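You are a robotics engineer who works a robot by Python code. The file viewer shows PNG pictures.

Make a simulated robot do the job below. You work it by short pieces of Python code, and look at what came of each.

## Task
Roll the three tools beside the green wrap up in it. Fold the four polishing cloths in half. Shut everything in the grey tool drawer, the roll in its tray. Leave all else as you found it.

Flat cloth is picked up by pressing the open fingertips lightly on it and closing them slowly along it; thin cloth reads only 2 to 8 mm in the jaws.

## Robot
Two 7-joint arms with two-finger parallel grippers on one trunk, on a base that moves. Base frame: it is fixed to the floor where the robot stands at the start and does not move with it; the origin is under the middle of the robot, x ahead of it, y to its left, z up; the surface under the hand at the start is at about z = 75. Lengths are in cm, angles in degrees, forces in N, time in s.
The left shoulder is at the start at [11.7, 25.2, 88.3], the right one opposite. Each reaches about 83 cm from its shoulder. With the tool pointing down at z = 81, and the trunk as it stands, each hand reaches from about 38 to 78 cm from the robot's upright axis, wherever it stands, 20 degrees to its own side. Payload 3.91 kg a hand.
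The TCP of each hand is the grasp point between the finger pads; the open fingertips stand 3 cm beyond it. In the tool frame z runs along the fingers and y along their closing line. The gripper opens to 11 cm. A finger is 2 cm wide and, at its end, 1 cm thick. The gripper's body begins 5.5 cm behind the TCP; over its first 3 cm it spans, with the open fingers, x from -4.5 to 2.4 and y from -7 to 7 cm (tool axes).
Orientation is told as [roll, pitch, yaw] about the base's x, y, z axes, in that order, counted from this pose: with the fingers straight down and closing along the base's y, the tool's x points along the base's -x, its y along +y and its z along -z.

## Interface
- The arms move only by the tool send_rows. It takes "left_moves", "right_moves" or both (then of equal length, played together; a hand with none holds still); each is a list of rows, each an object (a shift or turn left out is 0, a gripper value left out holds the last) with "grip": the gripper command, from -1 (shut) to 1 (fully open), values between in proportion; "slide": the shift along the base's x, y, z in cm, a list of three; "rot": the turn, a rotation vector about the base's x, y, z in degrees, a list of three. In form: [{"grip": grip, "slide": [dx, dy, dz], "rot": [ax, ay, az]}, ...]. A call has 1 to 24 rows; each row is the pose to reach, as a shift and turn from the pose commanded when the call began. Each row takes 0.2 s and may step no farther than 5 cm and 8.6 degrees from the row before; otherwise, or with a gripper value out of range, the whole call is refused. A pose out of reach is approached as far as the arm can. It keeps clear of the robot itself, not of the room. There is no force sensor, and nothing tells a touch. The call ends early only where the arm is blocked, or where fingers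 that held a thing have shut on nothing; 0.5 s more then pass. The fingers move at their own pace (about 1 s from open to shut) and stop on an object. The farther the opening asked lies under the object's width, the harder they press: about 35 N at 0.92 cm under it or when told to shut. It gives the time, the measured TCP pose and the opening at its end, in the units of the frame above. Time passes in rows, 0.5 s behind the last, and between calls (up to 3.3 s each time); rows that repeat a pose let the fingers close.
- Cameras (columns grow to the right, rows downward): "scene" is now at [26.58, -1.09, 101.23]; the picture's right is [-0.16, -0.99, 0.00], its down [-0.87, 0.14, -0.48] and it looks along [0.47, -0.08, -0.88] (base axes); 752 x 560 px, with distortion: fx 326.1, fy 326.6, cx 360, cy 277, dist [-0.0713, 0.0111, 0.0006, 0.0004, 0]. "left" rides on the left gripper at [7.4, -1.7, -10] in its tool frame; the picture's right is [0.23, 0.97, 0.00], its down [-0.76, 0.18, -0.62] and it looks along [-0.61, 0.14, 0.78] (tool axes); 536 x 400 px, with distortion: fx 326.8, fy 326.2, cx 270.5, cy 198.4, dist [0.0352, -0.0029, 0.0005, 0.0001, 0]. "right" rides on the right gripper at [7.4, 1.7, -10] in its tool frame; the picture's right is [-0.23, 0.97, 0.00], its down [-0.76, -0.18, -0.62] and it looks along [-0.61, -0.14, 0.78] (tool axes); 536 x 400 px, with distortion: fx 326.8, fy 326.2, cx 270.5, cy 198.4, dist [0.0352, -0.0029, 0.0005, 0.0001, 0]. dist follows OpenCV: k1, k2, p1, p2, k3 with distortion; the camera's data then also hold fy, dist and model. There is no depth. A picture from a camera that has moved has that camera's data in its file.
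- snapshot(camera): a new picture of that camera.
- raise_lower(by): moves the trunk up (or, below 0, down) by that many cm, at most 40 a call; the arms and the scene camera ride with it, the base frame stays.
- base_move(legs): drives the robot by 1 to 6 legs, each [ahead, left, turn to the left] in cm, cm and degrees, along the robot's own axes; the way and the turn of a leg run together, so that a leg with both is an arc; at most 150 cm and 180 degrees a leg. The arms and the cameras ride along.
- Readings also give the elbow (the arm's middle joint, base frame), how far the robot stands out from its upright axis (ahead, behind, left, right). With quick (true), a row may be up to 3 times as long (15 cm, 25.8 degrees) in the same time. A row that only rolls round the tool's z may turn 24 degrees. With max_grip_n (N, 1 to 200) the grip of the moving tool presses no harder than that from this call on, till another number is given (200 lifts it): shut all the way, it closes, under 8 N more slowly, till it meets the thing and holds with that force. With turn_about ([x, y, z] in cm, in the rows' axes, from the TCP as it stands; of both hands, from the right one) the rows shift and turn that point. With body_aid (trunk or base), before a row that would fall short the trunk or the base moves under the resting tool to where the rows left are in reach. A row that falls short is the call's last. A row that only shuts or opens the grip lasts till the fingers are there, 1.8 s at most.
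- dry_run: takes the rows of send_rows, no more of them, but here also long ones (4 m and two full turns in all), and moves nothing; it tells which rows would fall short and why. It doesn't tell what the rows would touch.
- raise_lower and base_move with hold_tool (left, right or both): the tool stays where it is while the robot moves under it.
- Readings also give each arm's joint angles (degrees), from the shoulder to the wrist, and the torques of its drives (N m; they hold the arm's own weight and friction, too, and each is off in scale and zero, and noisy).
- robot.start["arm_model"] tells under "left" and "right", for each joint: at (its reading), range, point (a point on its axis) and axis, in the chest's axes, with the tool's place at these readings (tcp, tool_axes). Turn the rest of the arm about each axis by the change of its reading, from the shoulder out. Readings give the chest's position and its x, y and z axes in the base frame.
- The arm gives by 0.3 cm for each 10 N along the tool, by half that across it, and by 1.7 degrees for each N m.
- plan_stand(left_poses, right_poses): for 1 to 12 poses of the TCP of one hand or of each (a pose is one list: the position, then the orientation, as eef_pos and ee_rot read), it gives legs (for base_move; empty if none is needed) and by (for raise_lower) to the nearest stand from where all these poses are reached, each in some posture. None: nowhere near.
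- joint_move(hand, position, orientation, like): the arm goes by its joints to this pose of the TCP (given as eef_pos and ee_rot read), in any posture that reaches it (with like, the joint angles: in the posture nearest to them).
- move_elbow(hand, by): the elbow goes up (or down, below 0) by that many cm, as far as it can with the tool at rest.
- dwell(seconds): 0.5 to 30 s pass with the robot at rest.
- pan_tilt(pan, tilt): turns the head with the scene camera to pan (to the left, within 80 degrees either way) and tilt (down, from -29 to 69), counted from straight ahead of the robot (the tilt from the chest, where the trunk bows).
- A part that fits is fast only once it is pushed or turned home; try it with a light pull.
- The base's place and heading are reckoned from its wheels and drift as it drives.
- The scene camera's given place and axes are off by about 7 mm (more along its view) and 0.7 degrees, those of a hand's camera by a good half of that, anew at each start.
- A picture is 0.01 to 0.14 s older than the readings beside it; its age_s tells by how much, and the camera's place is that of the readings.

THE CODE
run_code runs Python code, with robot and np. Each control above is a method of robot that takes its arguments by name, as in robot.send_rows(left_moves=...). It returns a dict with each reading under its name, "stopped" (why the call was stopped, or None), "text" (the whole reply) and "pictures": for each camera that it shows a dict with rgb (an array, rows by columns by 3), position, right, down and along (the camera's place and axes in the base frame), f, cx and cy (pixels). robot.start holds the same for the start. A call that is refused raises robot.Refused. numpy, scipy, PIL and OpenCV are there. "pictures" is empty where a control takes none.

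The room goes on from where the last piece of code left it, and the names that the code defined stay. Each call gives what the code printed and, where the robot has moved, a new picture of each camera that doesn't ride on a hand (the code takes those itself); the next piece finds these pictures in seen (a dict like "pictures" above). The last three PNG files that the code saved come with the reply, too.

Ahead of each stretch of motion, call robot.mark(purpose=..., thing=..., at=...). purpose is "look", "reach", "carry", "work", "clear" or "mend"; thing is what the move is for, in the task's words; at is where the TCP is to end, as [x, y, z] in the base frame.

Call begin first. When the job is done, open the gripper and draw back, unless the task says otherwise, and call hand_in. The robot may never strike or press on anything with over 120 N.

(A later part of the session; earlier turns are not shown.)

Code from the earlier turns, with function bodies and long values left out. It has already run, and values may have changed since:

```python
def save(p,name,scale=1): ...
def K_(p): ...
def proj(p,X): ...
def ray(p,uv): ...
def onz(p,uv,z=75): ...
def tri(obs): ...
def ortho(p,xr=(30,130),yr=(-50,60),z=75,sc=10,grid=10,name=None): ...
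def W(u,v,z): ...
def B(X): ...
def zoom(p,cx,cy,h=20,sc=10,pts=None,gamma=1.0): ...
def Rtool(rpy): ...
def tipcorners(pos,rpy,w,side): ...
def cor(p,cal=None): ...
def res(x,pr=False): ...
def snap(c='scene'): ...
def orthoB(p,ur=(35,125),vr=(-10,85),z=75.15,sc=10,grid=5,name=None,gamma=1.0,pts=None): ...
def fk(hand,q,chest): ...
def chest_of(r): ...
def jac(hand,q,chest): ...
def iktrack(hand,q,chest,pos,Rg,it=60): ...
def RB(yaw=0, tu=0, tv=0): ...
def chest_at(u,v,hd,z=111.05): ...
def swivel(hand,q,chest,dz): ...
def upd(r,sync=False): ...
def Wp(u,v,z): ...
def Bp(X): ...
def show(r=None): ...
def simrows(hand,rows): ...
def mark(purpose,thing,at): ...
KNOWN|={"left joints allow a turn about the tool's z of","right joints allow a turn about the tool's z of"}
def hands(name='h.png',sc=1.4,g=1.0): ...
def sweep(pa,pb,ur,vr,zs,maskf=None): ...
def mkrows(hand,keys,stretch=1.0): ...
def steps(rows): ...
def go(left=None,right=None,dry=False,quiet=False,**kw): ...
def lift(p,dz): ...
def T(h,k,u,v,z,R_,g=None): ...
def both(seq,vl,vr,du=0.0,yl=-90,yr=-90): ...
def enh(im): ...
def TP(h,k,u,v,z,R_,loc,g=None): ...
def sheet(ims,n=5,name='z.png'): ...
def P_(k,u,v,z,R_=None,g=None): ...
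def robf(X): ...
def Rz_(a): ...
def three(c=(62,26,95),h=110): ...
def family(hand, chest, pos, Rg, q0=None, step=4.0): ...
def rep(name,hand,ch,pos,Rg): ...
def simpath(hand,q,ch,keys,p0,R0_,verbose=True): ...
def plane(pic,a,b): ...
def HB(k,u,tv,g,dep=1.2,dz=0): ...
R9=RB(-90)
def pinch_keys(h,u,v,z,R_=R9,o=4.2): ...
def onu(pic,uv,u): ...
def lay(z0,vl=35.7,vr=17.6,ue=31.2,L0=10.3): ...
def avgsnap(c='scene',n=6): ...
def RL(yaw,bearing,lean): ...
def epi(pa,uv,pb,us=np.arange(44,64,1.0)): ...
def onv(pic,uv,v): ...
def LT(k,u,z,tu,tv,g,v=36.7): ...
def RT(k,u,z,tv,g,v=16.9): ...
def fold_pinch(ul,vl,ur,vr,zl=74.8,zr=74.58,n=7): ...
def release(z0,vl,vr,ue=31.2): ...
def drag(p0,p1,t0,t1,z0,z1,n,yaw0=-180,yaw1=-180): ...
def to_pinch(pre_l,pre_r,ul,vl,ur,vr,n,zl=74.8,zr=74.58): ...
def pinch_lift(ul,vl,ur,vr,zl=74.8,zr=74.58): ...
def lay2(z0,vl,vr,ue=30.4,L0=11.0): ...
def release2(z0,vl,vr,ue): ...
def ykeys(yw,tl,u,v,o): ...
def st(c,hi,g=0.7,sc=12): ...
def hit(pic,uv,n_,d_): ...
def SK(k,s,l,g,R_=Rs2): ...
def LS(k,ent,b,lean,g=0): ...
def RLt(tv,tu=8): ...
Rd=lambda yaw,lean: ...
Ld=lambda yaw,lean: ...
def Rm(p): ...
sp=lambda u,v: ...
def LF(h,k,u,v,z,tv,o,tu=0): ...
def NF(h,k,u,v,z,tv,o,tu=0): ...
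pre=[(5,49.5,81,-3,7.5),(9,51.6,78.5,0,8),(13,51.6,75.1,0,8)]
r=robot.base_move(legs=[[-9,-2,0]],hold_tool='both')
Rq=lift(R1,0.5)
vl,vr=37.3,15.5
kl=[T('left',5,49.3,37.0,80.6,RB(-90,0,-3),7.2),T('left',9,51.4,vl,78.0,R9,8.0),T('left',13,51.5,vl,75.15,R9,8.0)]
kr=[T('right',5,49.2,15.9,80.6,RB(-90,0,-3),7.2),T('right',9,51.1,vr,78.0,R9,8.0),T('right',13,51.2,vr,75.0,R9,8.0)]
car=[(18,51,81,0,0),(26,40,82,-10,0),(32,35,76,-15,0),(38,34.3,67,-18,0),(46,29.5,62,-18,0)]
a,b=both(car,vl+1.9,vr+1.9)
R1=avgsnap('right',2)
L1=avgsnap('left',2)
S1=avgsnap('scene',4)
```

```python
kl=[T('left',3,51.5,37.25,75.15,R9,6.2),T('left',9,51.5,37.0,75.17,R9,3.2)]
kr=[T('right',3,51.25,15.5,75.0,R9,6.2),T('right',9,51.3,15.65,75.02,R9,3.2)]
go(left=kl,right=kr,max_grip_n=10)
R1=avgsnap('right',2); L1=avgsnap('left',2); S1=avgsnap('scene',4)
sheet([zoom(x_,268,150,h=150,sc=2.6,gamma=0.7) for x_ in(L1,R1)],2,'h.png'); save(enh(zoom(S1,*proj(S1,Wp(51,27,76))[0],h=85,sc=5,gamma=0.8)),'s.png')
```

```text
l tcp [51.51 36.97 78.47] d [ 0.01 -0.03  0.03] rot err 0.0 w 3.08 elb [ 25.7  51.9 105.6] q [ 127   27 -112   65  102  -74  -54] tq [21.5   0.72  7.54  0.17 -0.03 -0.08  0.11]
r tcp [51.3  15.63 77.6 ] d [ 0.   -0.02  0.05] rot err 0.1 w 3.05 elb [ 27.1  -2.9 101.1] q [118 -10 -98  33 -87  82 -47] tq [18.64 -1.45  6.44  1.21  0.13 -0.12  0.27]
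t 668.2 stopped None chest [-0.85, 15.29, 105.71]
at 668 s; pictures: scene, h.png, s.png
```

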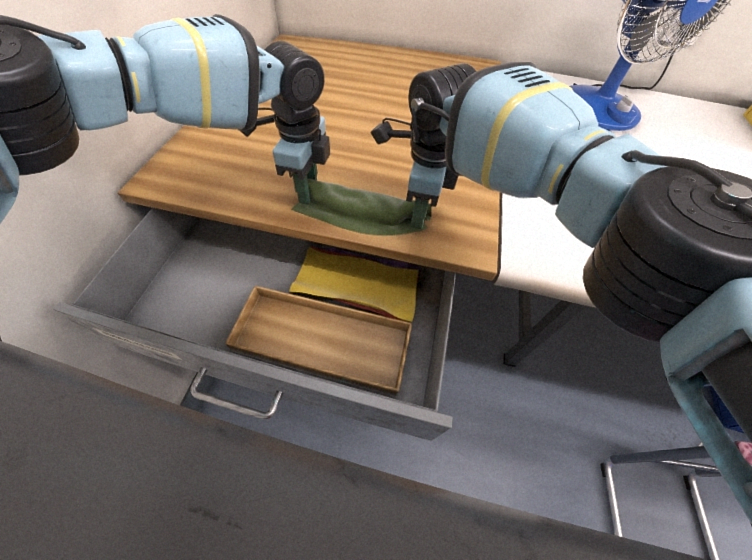

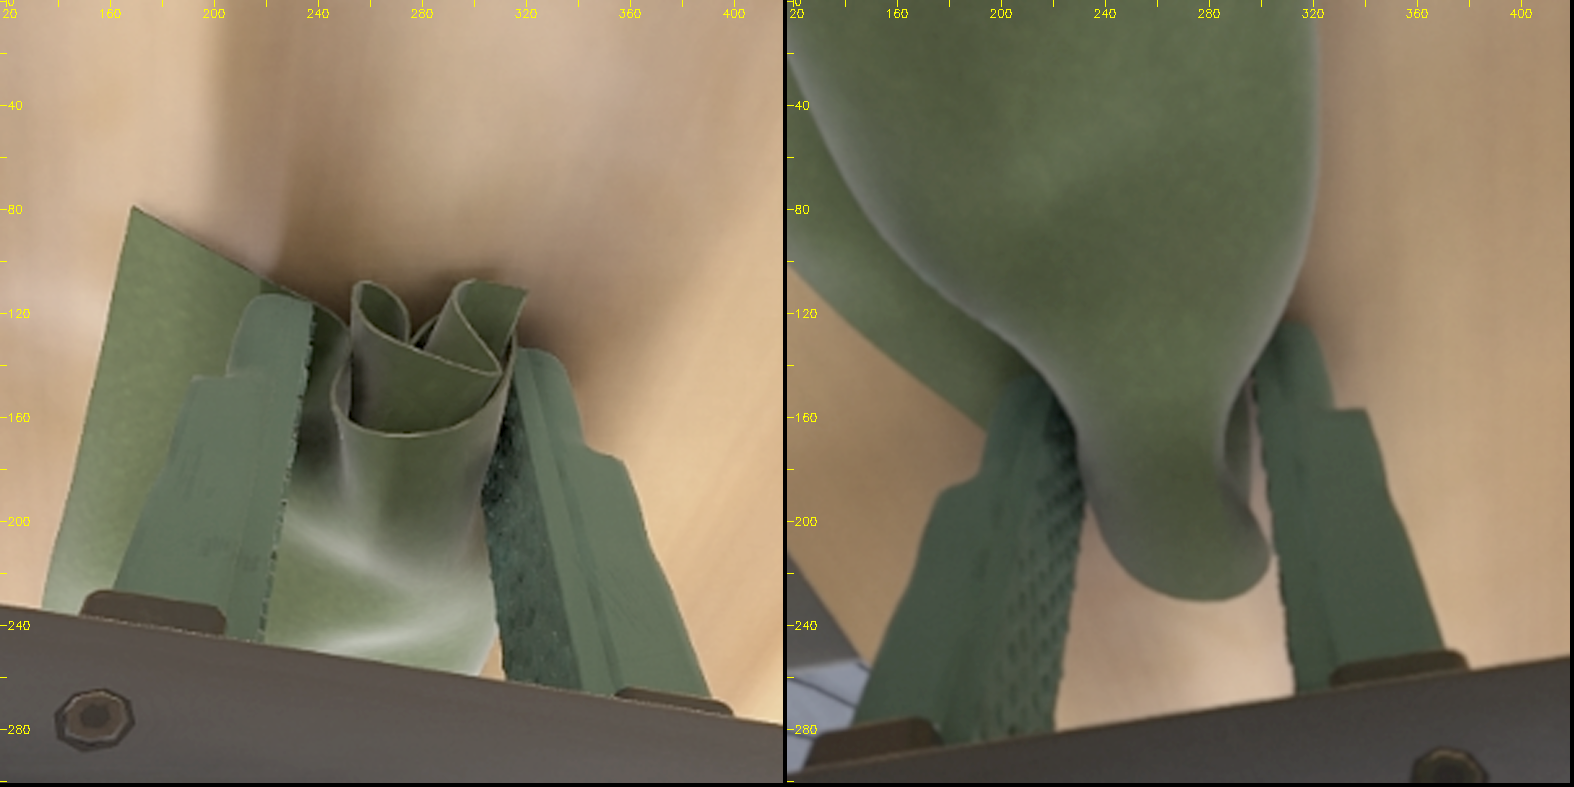

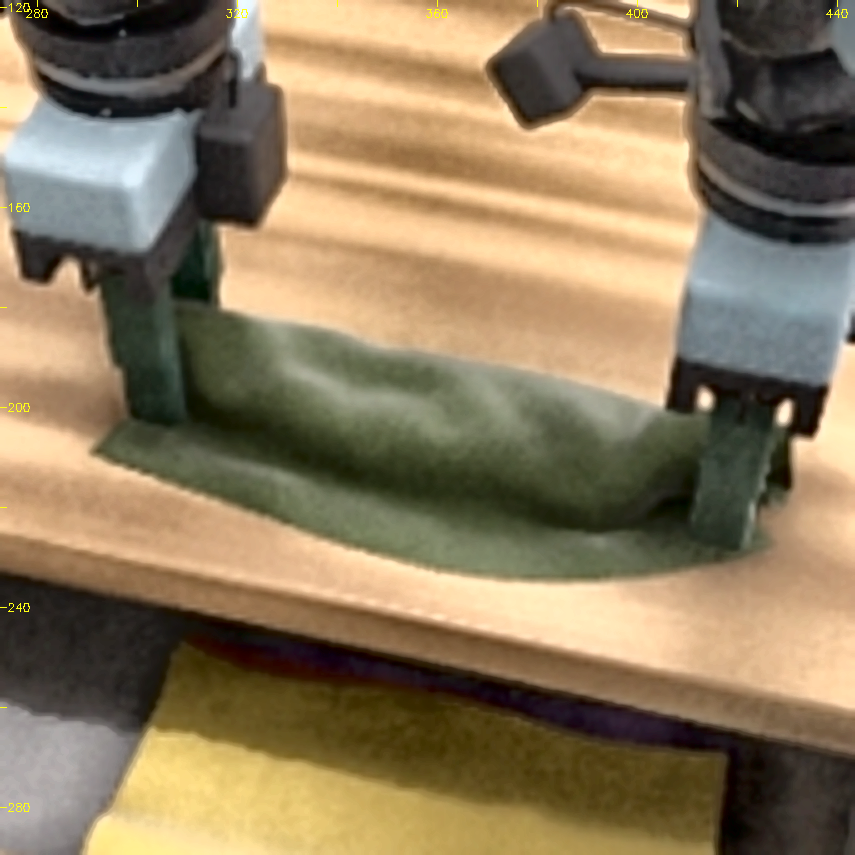

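```python
kl=[T('left',4,51.55,36.85,75.3,R9,1.4),T('left',7,51.55,36.8,75.3,R9,0),T('left',9,51.55,36.8,75.32,R9,0)]
kr=[T('right',4,51.3,15.7,75.13,R9,1.4),T('right',7,51.3,15.75,75.13,R9,0),T('right',9,51.3,15.75,75.15,R9,0)]
go(left=kl,right=kr,max_grip_n=18)
R1=avgsnap('right',2); L1=avgsnap('left',2); S1=avgsnap('scene',4)
sheet([zoom(x_,268,150,h=150,sc=2.6,gamma=0.7) for x_ in(L1,R1)],2,'h.png'); save(enh(zoom(S1,*proj(S1,Wp(51,27,76))[0],h=85,sc=5,gamma=0.8)),'s.png')
```

```text
l tcp [51.56 36.78 78.58] d [ 0.01 -0.02 -0.01] rot err 0.0 w 1.09 elb [ 25.8  51.7 105.6] q [ 127   27 -112   65  102  -74  -54] tq [21.26  0.3   7.65 -0.03 -0.02 -0.09  0.08]
r tcp [51.24 15.74 77.66] d [-0.06 -0.01 -0.02] rot err 0.2 w 0.42 elb [ 27.   -2.8 101.1] q [118 -10 -98  33 -87  82 -47] tq [18.89 -1.23  6.86  1.11  0.21 -0.03  0.17]
t 680.7 stopped None chest [-0.85, 15.29, 105.71]
at 681 s; pictures: scene, h.png, s.png
```

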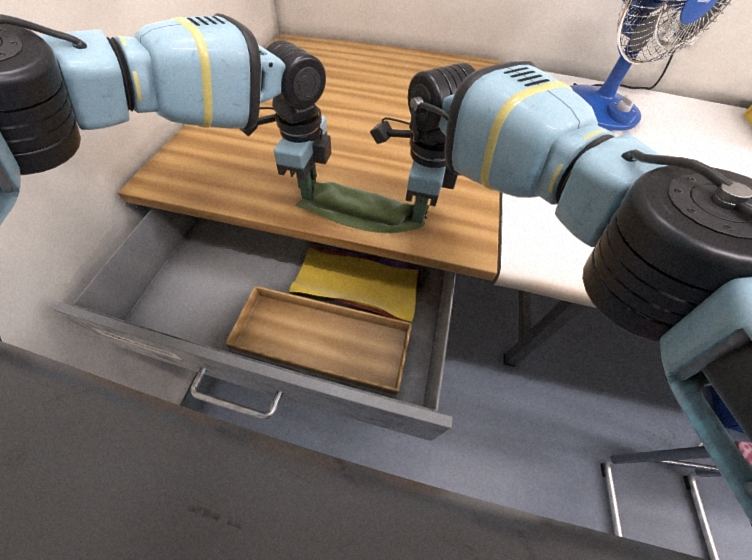

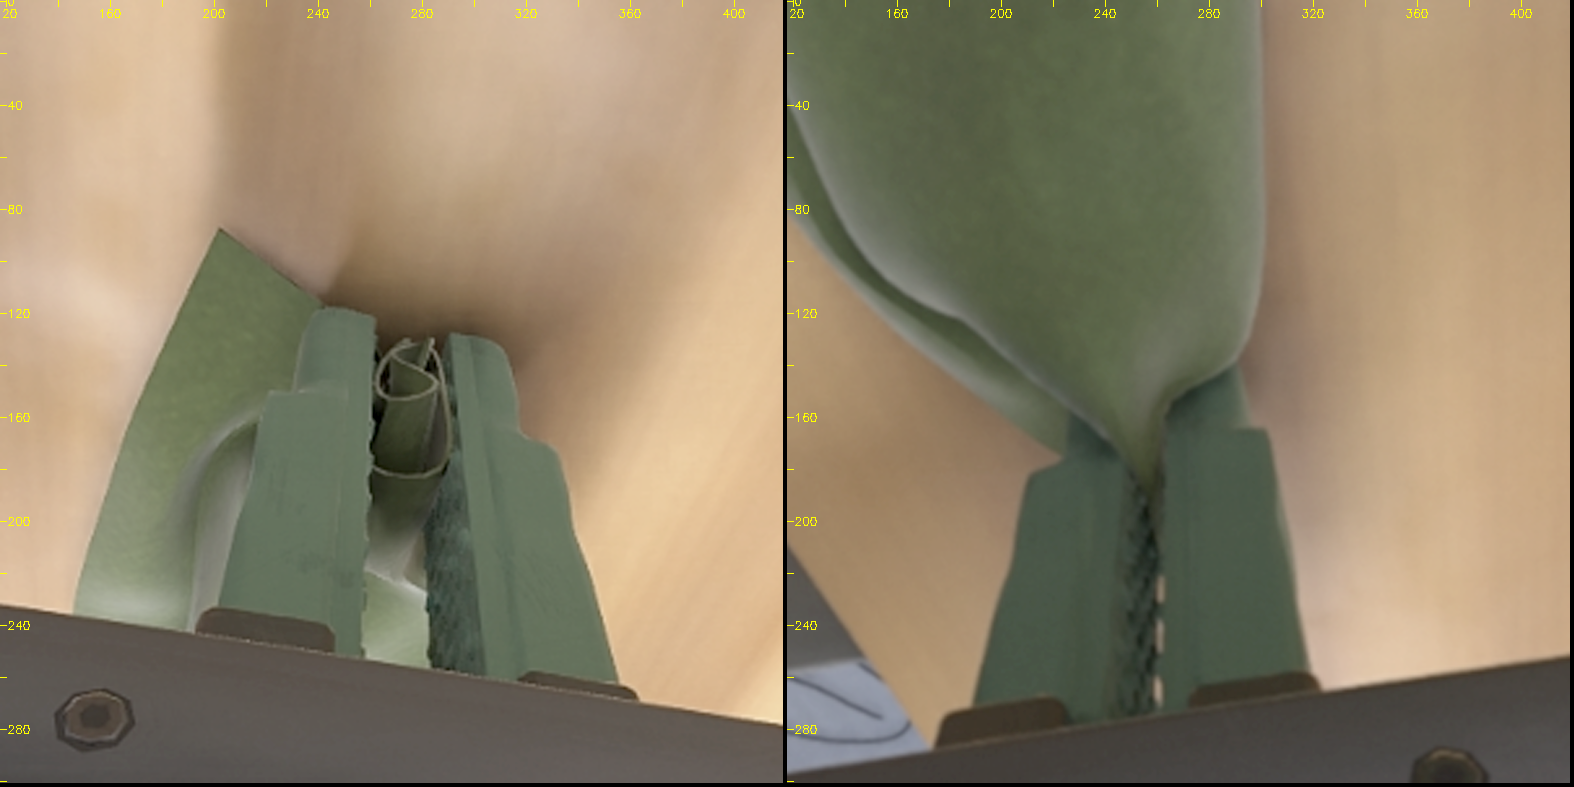

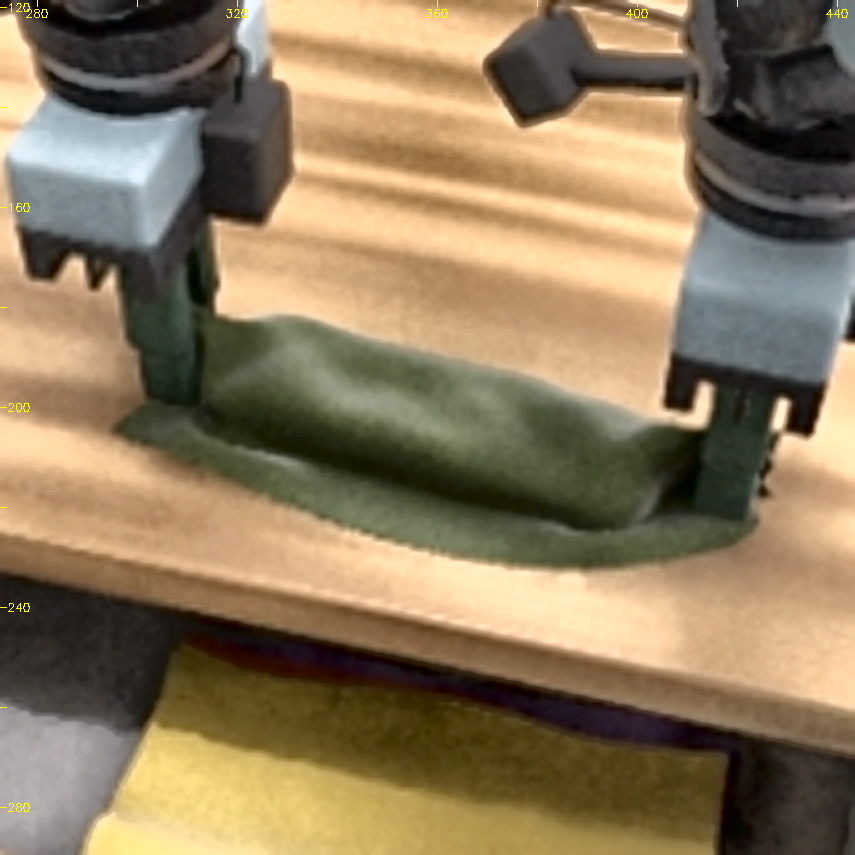

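```python
kl=[T('left',3,51.4,36.8,76.5,R9,0),T('left',8,49.5,37.2,80.3,RB(-90,0,-4),0)]
kr=[T('right',3,51.2,15.75,76.4,R9,0),T('right',8,49.3,16.15,80.2,RB(-90,0,-4),0)]
mark('carry','roll',Wp(30.3,17.6,64.3))
go(left=kl,right=kr,max_grip_n=22)
R1=avgsnap('right',2); L1=avgsnap('left',2); S1=avgsnap('scene',4)
sheet([zoom(x_,268,150,h=150,sc=2.6,gamma=0.7) for x_ in(L1,R1)],2,'h.png'); save(enh(zoom(S1,*proj(S1,Wp(49,27,79))[0],h=85,sc=5,gamma=0.8)),'s.png')
```

```text
l tcp [49.32 37.2  83.54] d [ 0.03 -0.   -0.02] rot err 0.4 w 1.06 elb [ 23.8  55.  109.1] q [ 134   33 -112   79  100  -74  -48] tq [20.35 -0.81  8.31 -0.3  -0.01 -0.22  0.12]
r tcp [49.05 16.14 82.68] d [-0.04 -0.01 -0.04] rot err 0.2 w 0.39 elb [ 28.1  -7.4 104.7] q [124  -2 -98  54 -88  82 -34] tq [18.64 -0.79  9.62  0.4   0.15  0.07  0.15]
t 683.3 stopped None chest [-0.85, 15.3, 105.87]
at 683 s; pictures: scene, h.png, s.png
```

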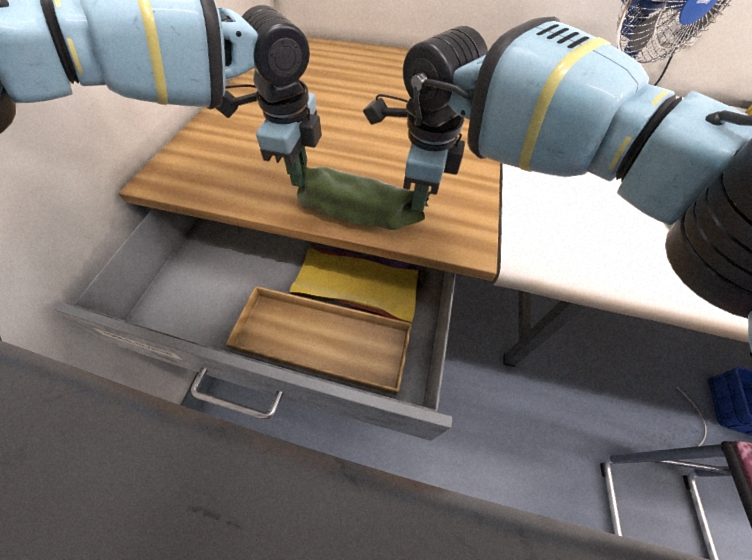

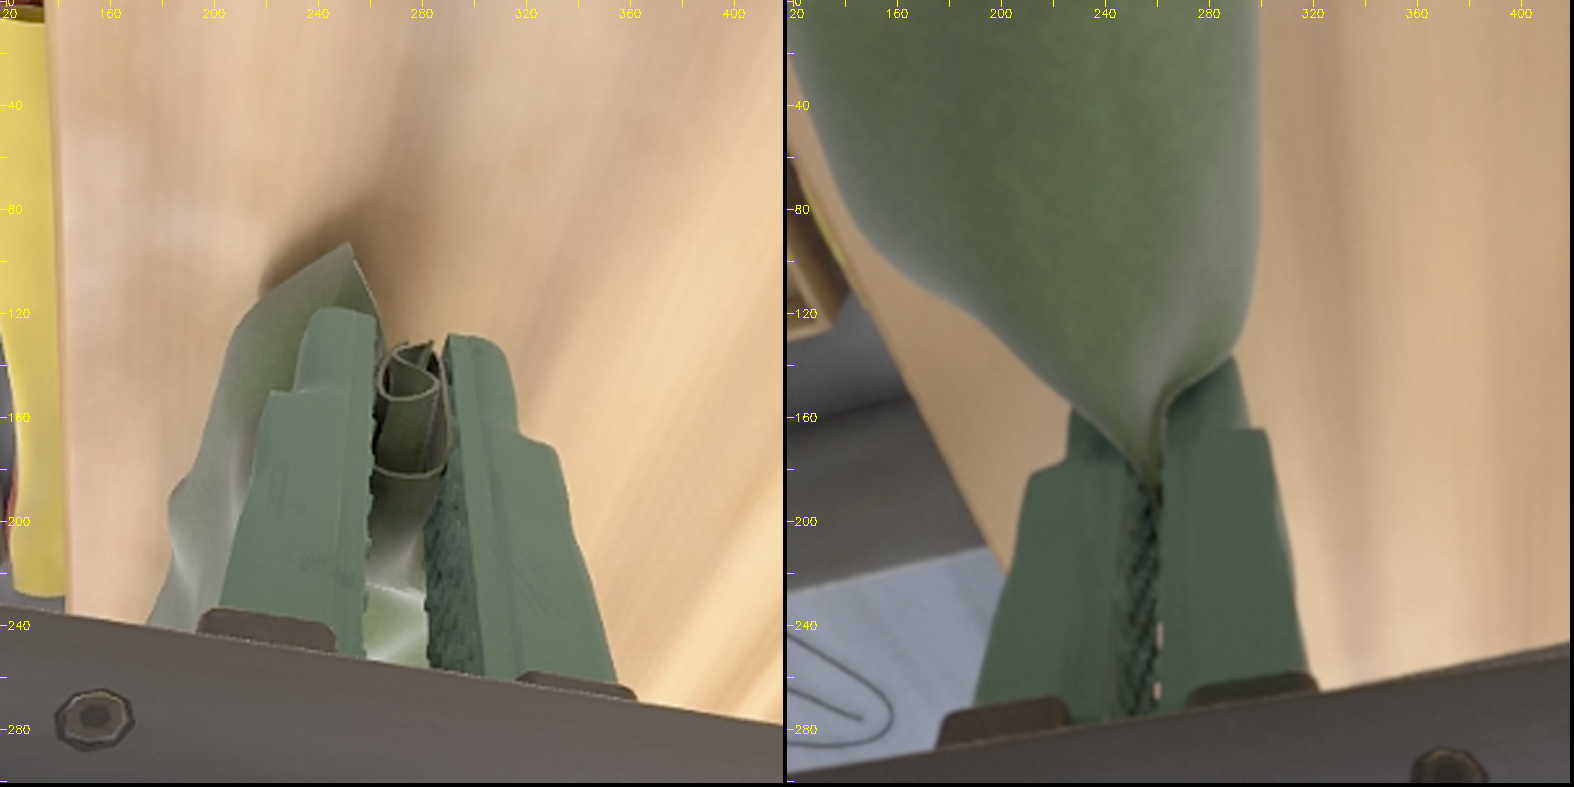

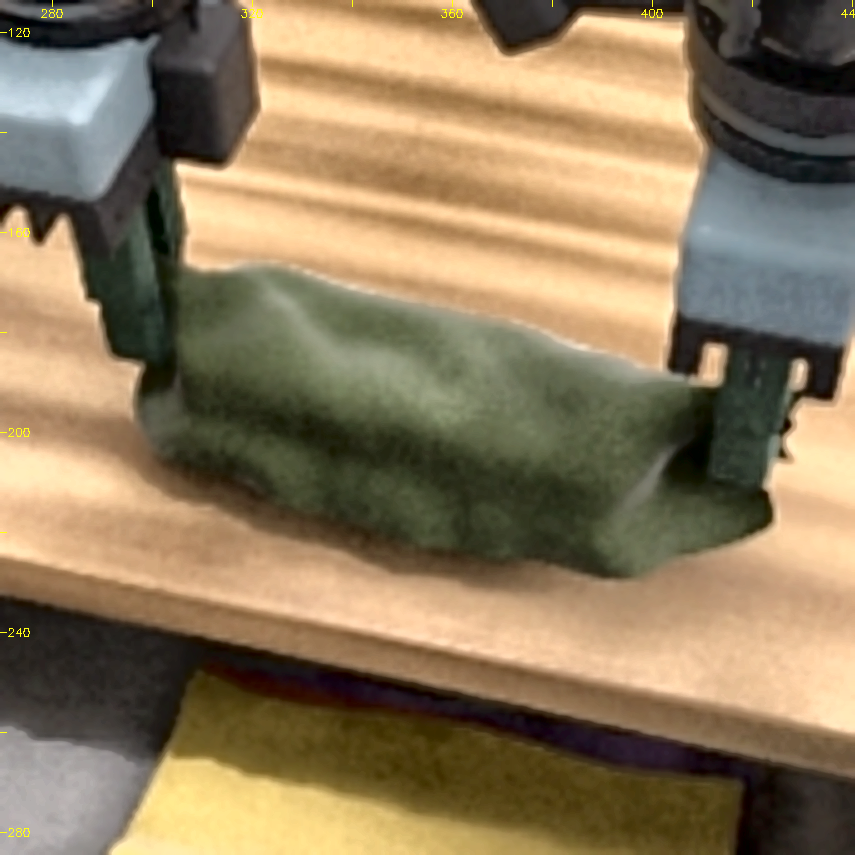

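```python
car=[(5,43.5,81.0,-7,0.35),(10,37.3,78.8,-12,0.75),(15,33.9,72.5,-16,1),(20,33.1,66.6,-18,1)]
kl=[T('left',k,u+0.1,37.2+1.65*f,z+0.05,RB(-90,0,tv),0) for k,u,z,tv,f in car]
kr=[T('right',k,u-0.1,16.15+1.65*f,z-0.05,RB(-90,0,tv),0) for k,u,z,tv,f in car]
for h,k in(('left',kl),('right',kr)): e,ev=simrows(h,mkrows(h,k)); assert e<0.5 and ev<66.5
go(left=kl,right=kr)
R1=avgsnap('right',2); L1=avgsnap('left',2); S1=avgsnap('scene',4)
sheet([zoom(x_,268,150,h=150,sc=2.6,gamma=0.7) for x_ in(L1,R1)],2,'h.png'); save(enh(zoom(S1,*proj(S1,Wp(31,28,64))[0],h=100,sc=4.3,gamma=0.8)),'s.png')
a=orthoB(L1,(20,40),(30,48),z=63.5,sc=30,grid=2,gamma=0.7); b=orthoB(lift(R1,0.5),(20,40),(8,26),z=63.5,sc=30,grid=2,gamma=0.7); sheet([a,b],2,'c.png')
```

```text
left sim: rows 20 step 1.6 cm 1.1 deg err 0.0 max elbow v 64.5 min z 103 limit margin 19 end q [ 124.   52. -125.  123.   49.  -58.   -4.]
right sim: rows 20 step 1.6 cm 1.1 deg err 0.0 max elbow v -8.3 min z 100 limit margin 23 end q [ 116.    3. -114.   99. -120.   71.   16.]
l tcp [32.24 38.83 69.81] d [-0.03 -0.02  0.04] rot err 0.3 w 1.06 elb [ 16.6  64.2 102.6] q [ 122   53 -122  124   49  -60   -5] tq [13.65  1.05  7.26  3.56 -0.28 -0.02  0.07]
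r tcp [32.07 17.78 68.91] d [-0.   -0.02 -0.02] rot err 0.4 w 0.39 elb [ 28.  -10.3  99.9] q [ 117    3 -115   99 -120   70   17] tq [13.99 -1.82 10.65  1.99 -0.15  0.08  0.21]
t 687.6 stopped None chest [-0.85, 15.29, 105.73]
at 688 s; pictures: scene, h.png, s.png, c.png
```

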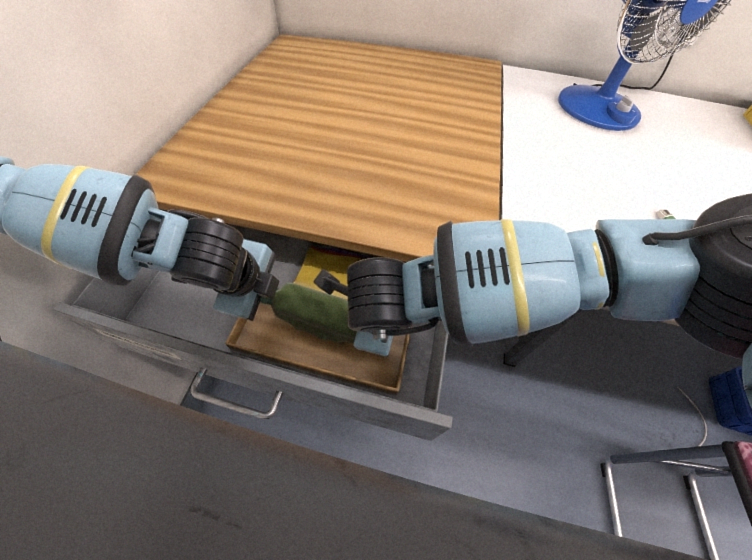

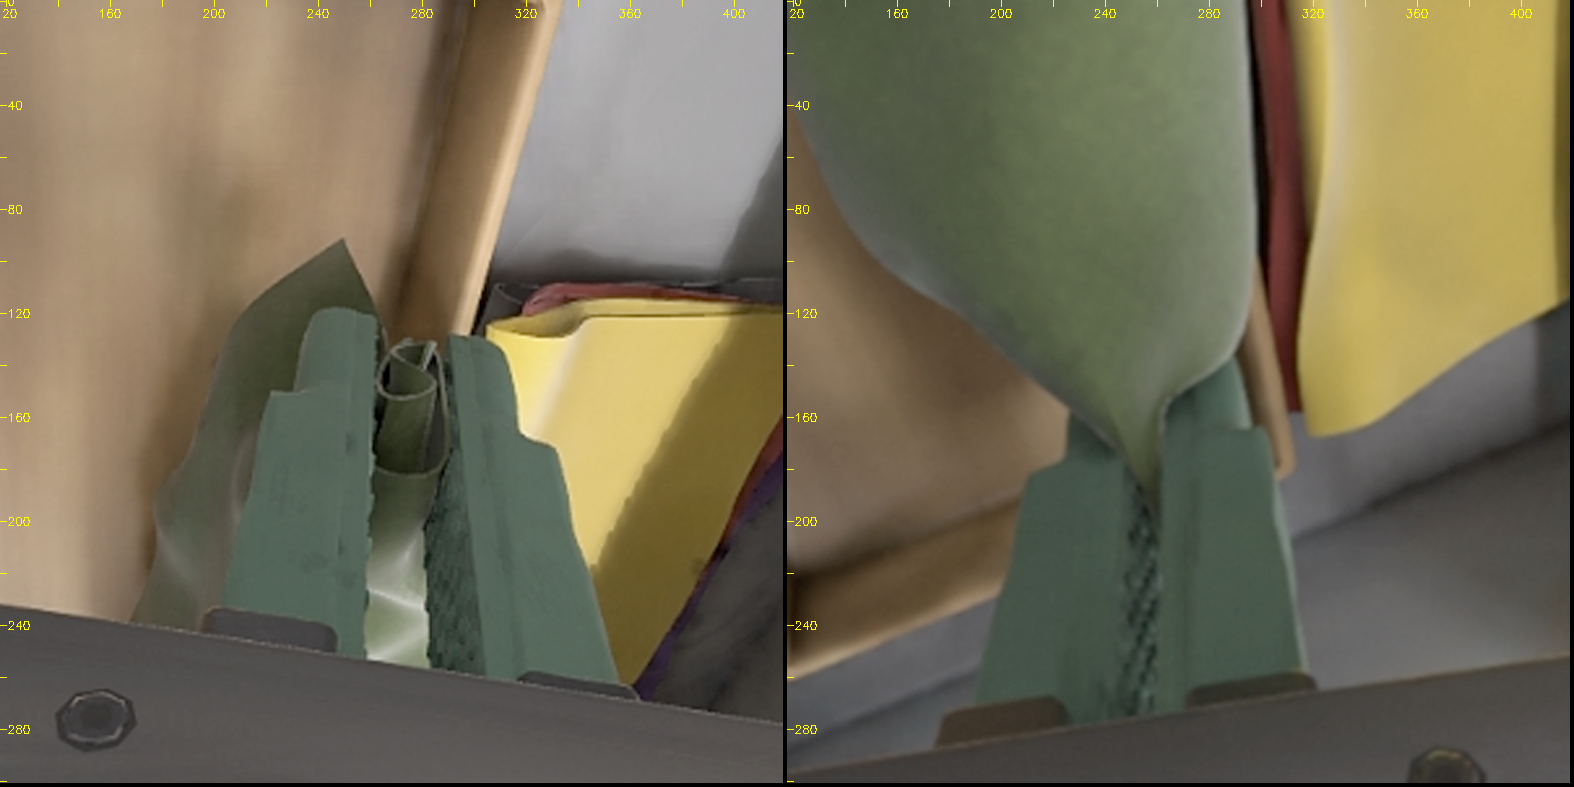

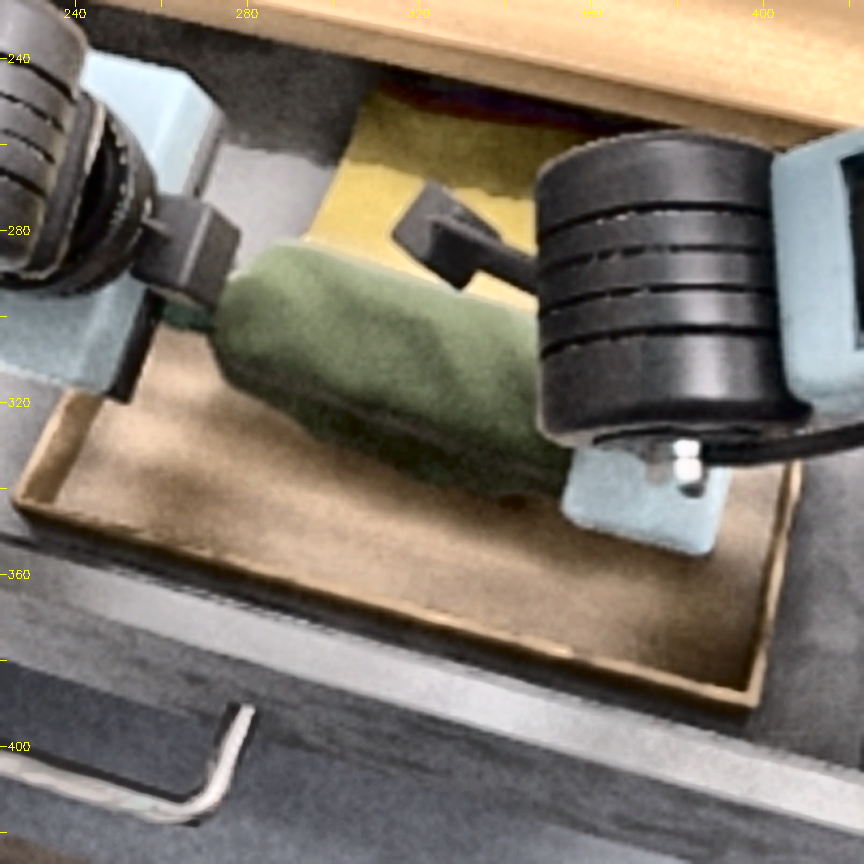

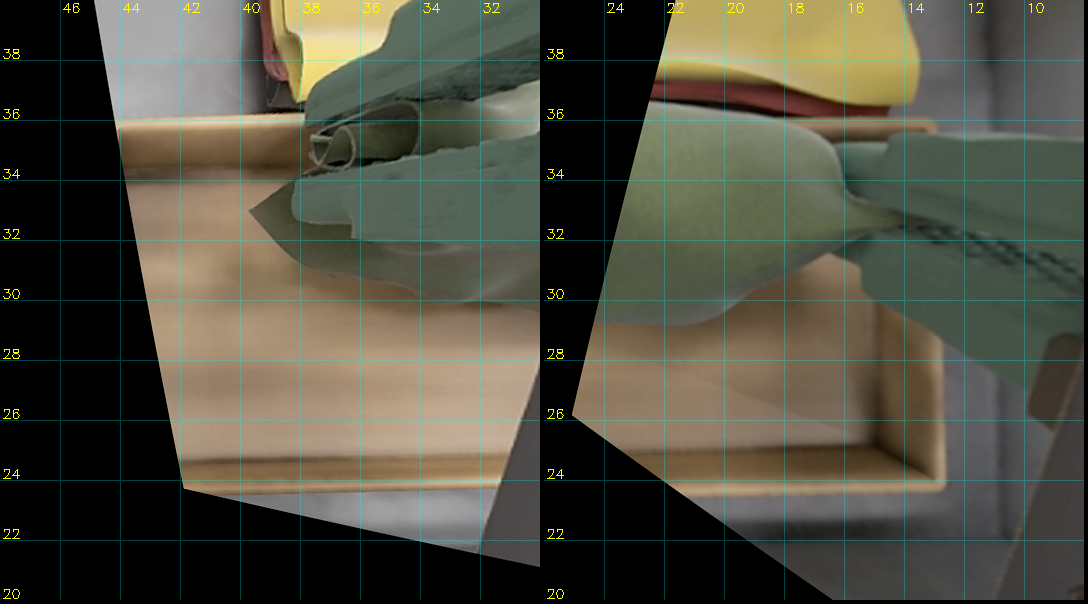

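```python
car=[(3,32.6,65.2,-17),(7,31.6,63.8,-13),(11,30.2,62.6,-8),(15,28.9,61.75,-2)]
kl=[T('left',k,u+0.1,38.85,z+0.05,RB(-90,0,tv),0) for k,u,z,tv in car]
kr=[T('right',k,u-0.1,17.8,z-0.05,RB(-90,0,tv),0) for k,u,z,tv in car]
for h,k in(('left',kl),('right',kr)): e,ev=simrows(h,mkrows(h,k)); assert e<0.5 and ev<66.5
go(left=kl,right=kr)
R1=avgsnap('right',2); L1=avgsnap('left',2); S1=avgsnap('scene',4)
sheet([zoom(x_,268,150,h=150,sc=2.6,gamma=0.7) for x_ in(L1,R1)],2,'h.png'); save(enh(zoom(S1,*proj(S1,Wp(31,28,62))[0],h=100,sc=4.3,gamma=0.8)),'s.png')
```

```text
left sim: rows 15 step 0.5 cm 1.7 deg err 0.0 max elbow v 64.1 min z 101 limit margin 21 end q [ 119.   49. -124.  116.   66.  -58.  -15.]
right sim: rows 15 step 0.5 cm 1.7 deg err 0.0 max elbow v -10.0 min z 96 limit margin 25 end q [ 111.    3. -114.   91. -107.   67.    5.]
l tcp [28.85 38.8  65.12] d [-0.04 -0.05  0.05] rot err 0.2 w 1.06 elb [ 18.2  62.7 100.9] q [ 118   49 -123  116   66  -58  -16] tq [14.05  1.14  7.02  3.33 -0.06 -0.22  0.11]
r tcp [28.69 17.75 64.24] d [-0.01 -0.05  0.01] rot err 0.3 w 0.39 elb [ 27.2 -10.4  95.9] q [ 110    3 -113   92 -107   67    5] tq [14.09 -2.17 11.17  2.51  0.22  0.04  0.2 ]
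t 691.1 stopped None chest [-0.84, 15.28, 105.73]
at 691 s; pictures: scene, h.png, s.png
```

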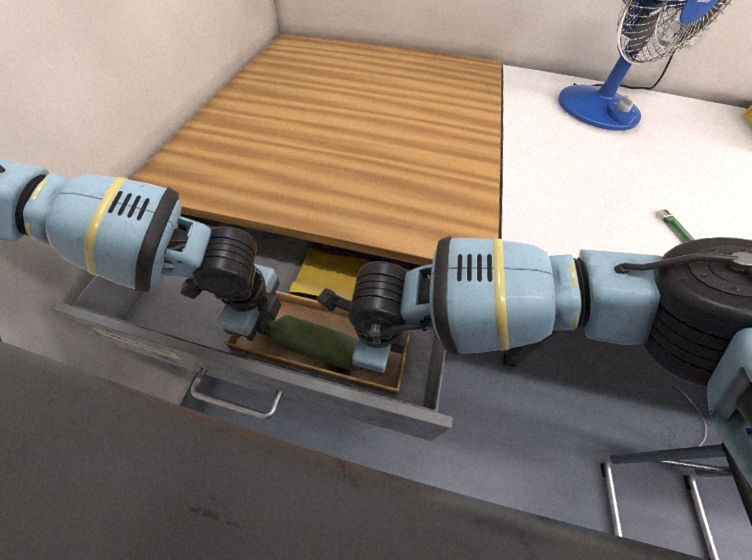

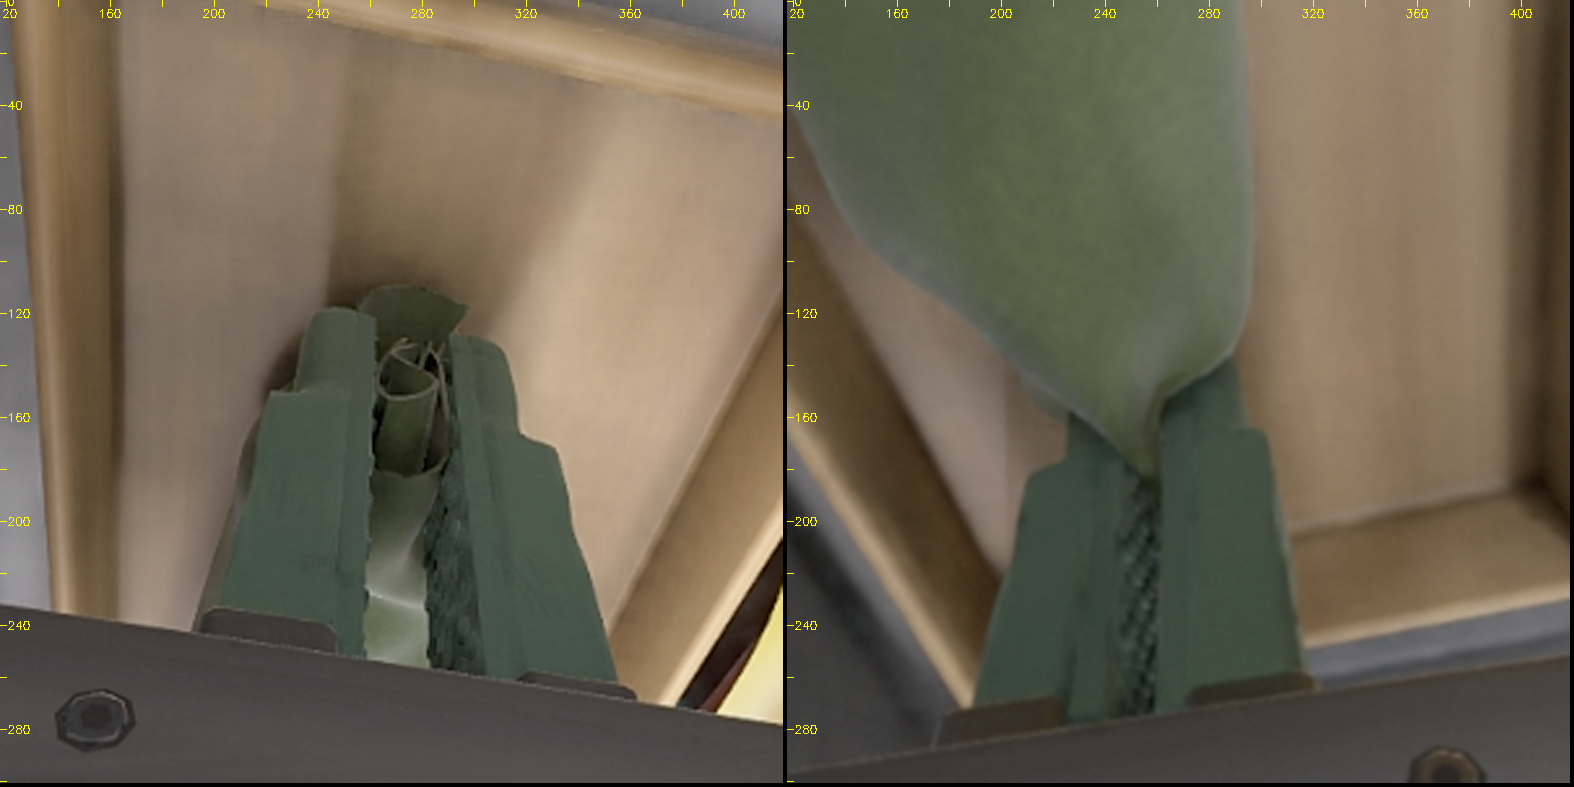

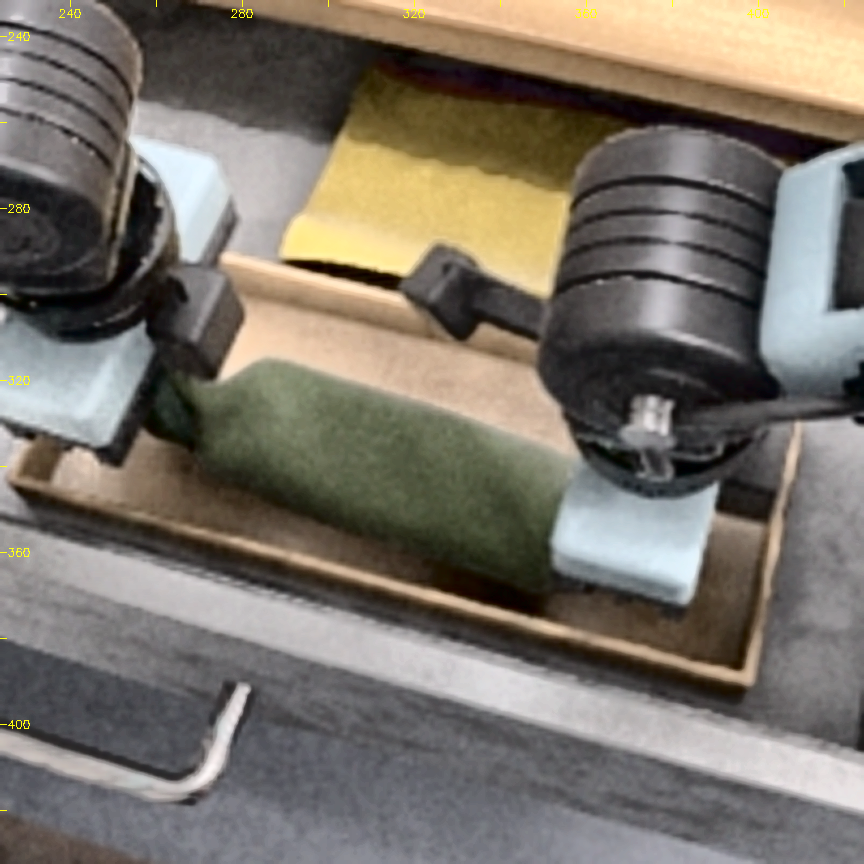

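```python
R2=RB(-90,0,-2)
kl=[T('left',2,29.0,38.85,61.7,R2,1.6),T('left',6,29.0,39.0,61.9,R2,4.6),T('left',9,29.2,39.6,64.5,R2,5.2),T('left',14,29.8,40.3,72,RB(-90,0,0),5.2)]
kr=[T('right',2,28.8,17.8,61.6,R2,1.0),T('right',6,28.8,17.65,61.8,R2,4.6),T('right',9,29.0,17.0,64.4,R2,5.2),T('right',14,29.2,16.0,72,RB(-90,0,0),5.2)]
for h,k in(('left',kl),('right',kr)): e,ev=simrows(h,mkrows(h,k)); assert e<0.5 and ev<66.5
mark('clear','roll',kr[-1][1])
go(left=kl,right=kr)
R1=avgsnap('right',2); L1=avgsnap('left',2); S1=avgsnap('scene',4)
sheet([zoom(x_,268,150,h=150,sc=2.6,gamma=0.7) for x_ in(L1,R1)],2,'h.png'); save(enh(zoom(S1,*proj(S1,Wp(31,28,62))[0],h=100,sc=4.3,gamma=0.8)),'s.png')
```

```text
left sim: rows 14 step 1.8 cm 0.5 deg err 0.0 max elbow v 65.1 min z 101 limit margin 22 end q [ 131.   56. -119.  122.   81.  -68.  -24.]
right sim: rows 14 step 1.8 cm 0.5 deg err 0.0 max elbow v -10.3 min z 96 limit margin 26 end q [ 120.    9. -106.  101.  -96.   75.    4.]
l tcp [29.8  40.31 75.27] d [-0.    0.01  0.  ] rot err 0.3 w 5.32 elb [ 15.6  65.2 106. ] q [ 132   56 -120  122   81  -68  -24] tq [13.51 -1.33  7.44  2.2   0.03 -0.06  0.1 ]
r tcp [29.23 15.99 74.53] d [ 0.03 -0.01  0.  ] rot err 0.2 w 5.32 elb [ 28.3 -13.6 102.2] q [ 121    9 -106  102  -96   74    4] tq [14.14 -1.86 11.39  1.32  0.26  0.05  0.16]
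t 705.0 stopped None chest [-0.84, 15.26, 105.59]
at 705 s; pictures: scene, h.png, s.png
```

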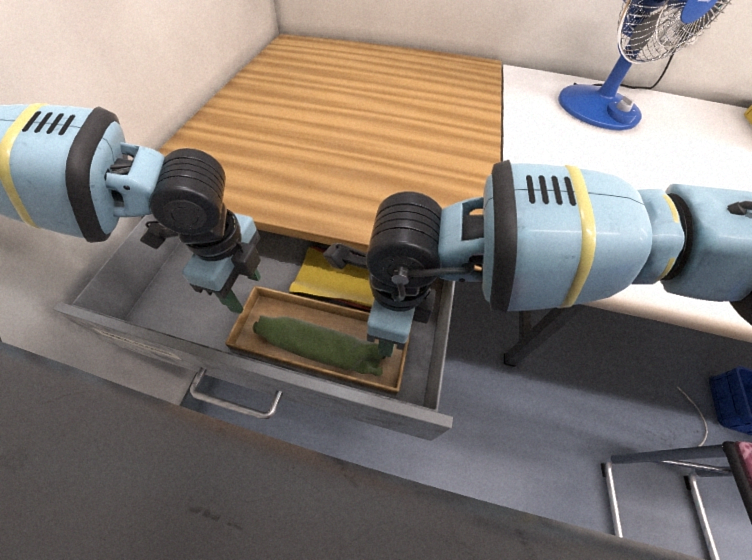

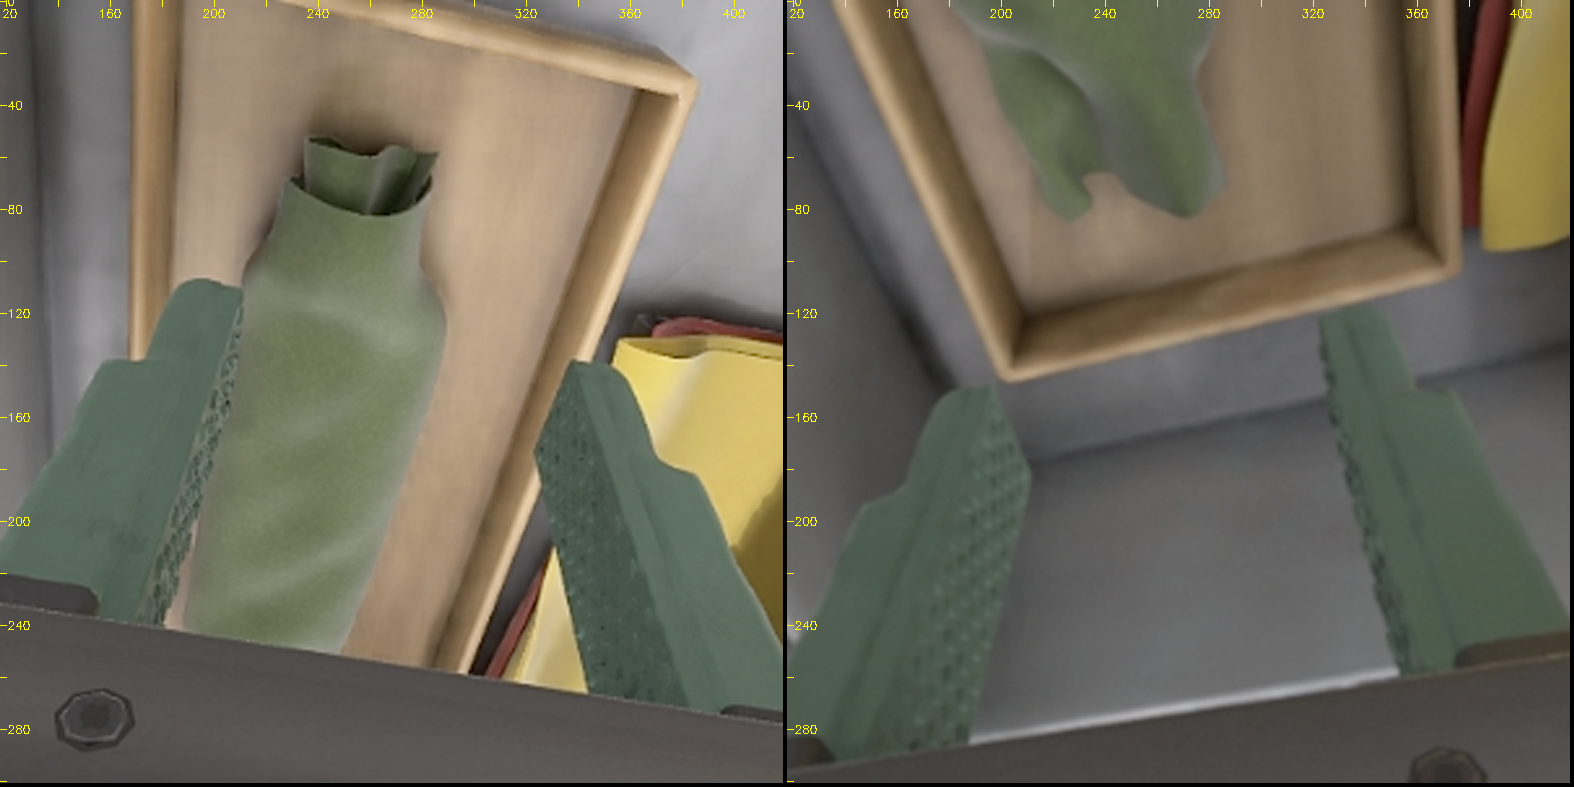

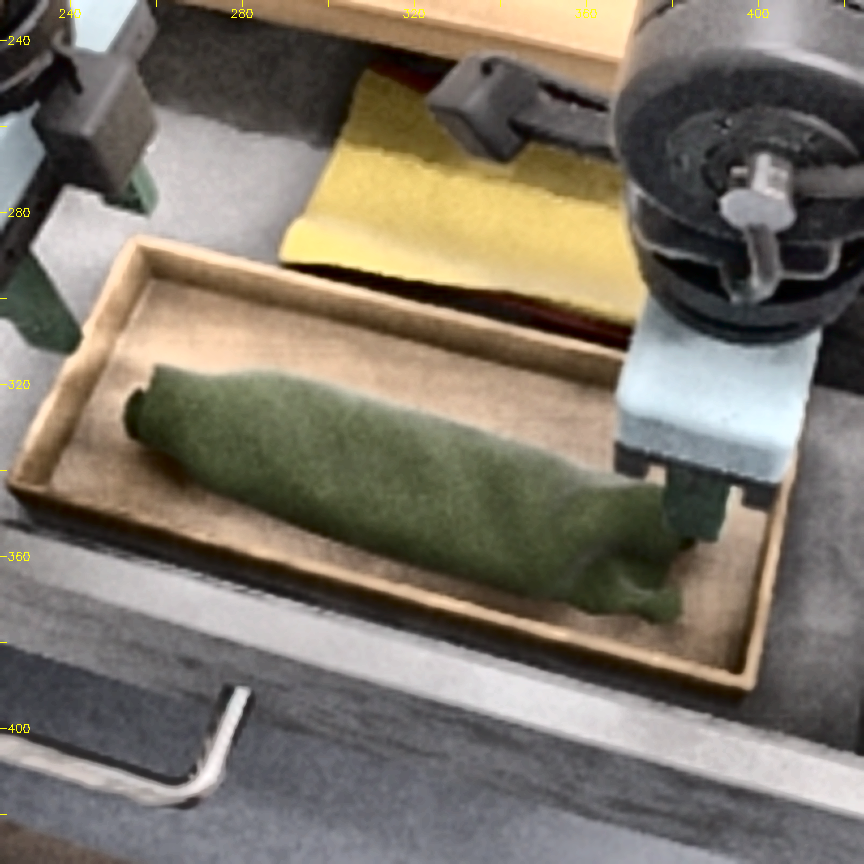

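```python
locf=(0,0.9,3)
vp=17
def PF(k,u,z,tv,g=0,v=vp): return TP('right',k,u,v,z,RB(-90,0,tv),locf,g)
kr=[PF(4,26,75.5,-2,3.0,16.2),PF(8,19,76,-6,0.6,16.8),PF(11,16,73,-9),PF(15,16.3,68,-12)]
push=[PF(19,19,67.8,-14),PF(27,28,67.6,-26),PF(35,37.5,67.5,-39),PF(41,42.3,67.5,-45)]
kl=[T('left',6,31,39.5,80,RB(-90,0,-3),6),T('left',15,36,38,88,RB(-90,0,-8),8)]
go(left=kl,right=kr+push,dry=True)
for z in(71.5,): print([Bp(onz(S1,p,z)[0]) for p in[(452,416),(448,427),(330,390),(330,380)]])
save(zoom(S1,400,400,h=70,sc=6,gamma=0.8),'s.png')
```

```text
left sim: rows 41 step 1.5 cm 0.6 deg err 0.0 max elbow v 65.4 min z 106 limit margin 19 end q [ 147.   52. -109.  117.   96.  -80.  -27.]
right sim: rows 41 step 2.0 cm 1.8 deg err 0.0 max elbow v -6.3 min z 100 limit margin 18 end q [ 121.   -4. -129.   95. -144.   71.   36.]
dry: every row is in reach
[array([19.96,  5.09, 71.5 ]), array([18.41,  5.44, 71.5 ]), array([18.95, 22.17, 71.5 ]), array([20.29, 22.6 , 71.5 ])]
at 705 s; pictures: scene, s.png
```

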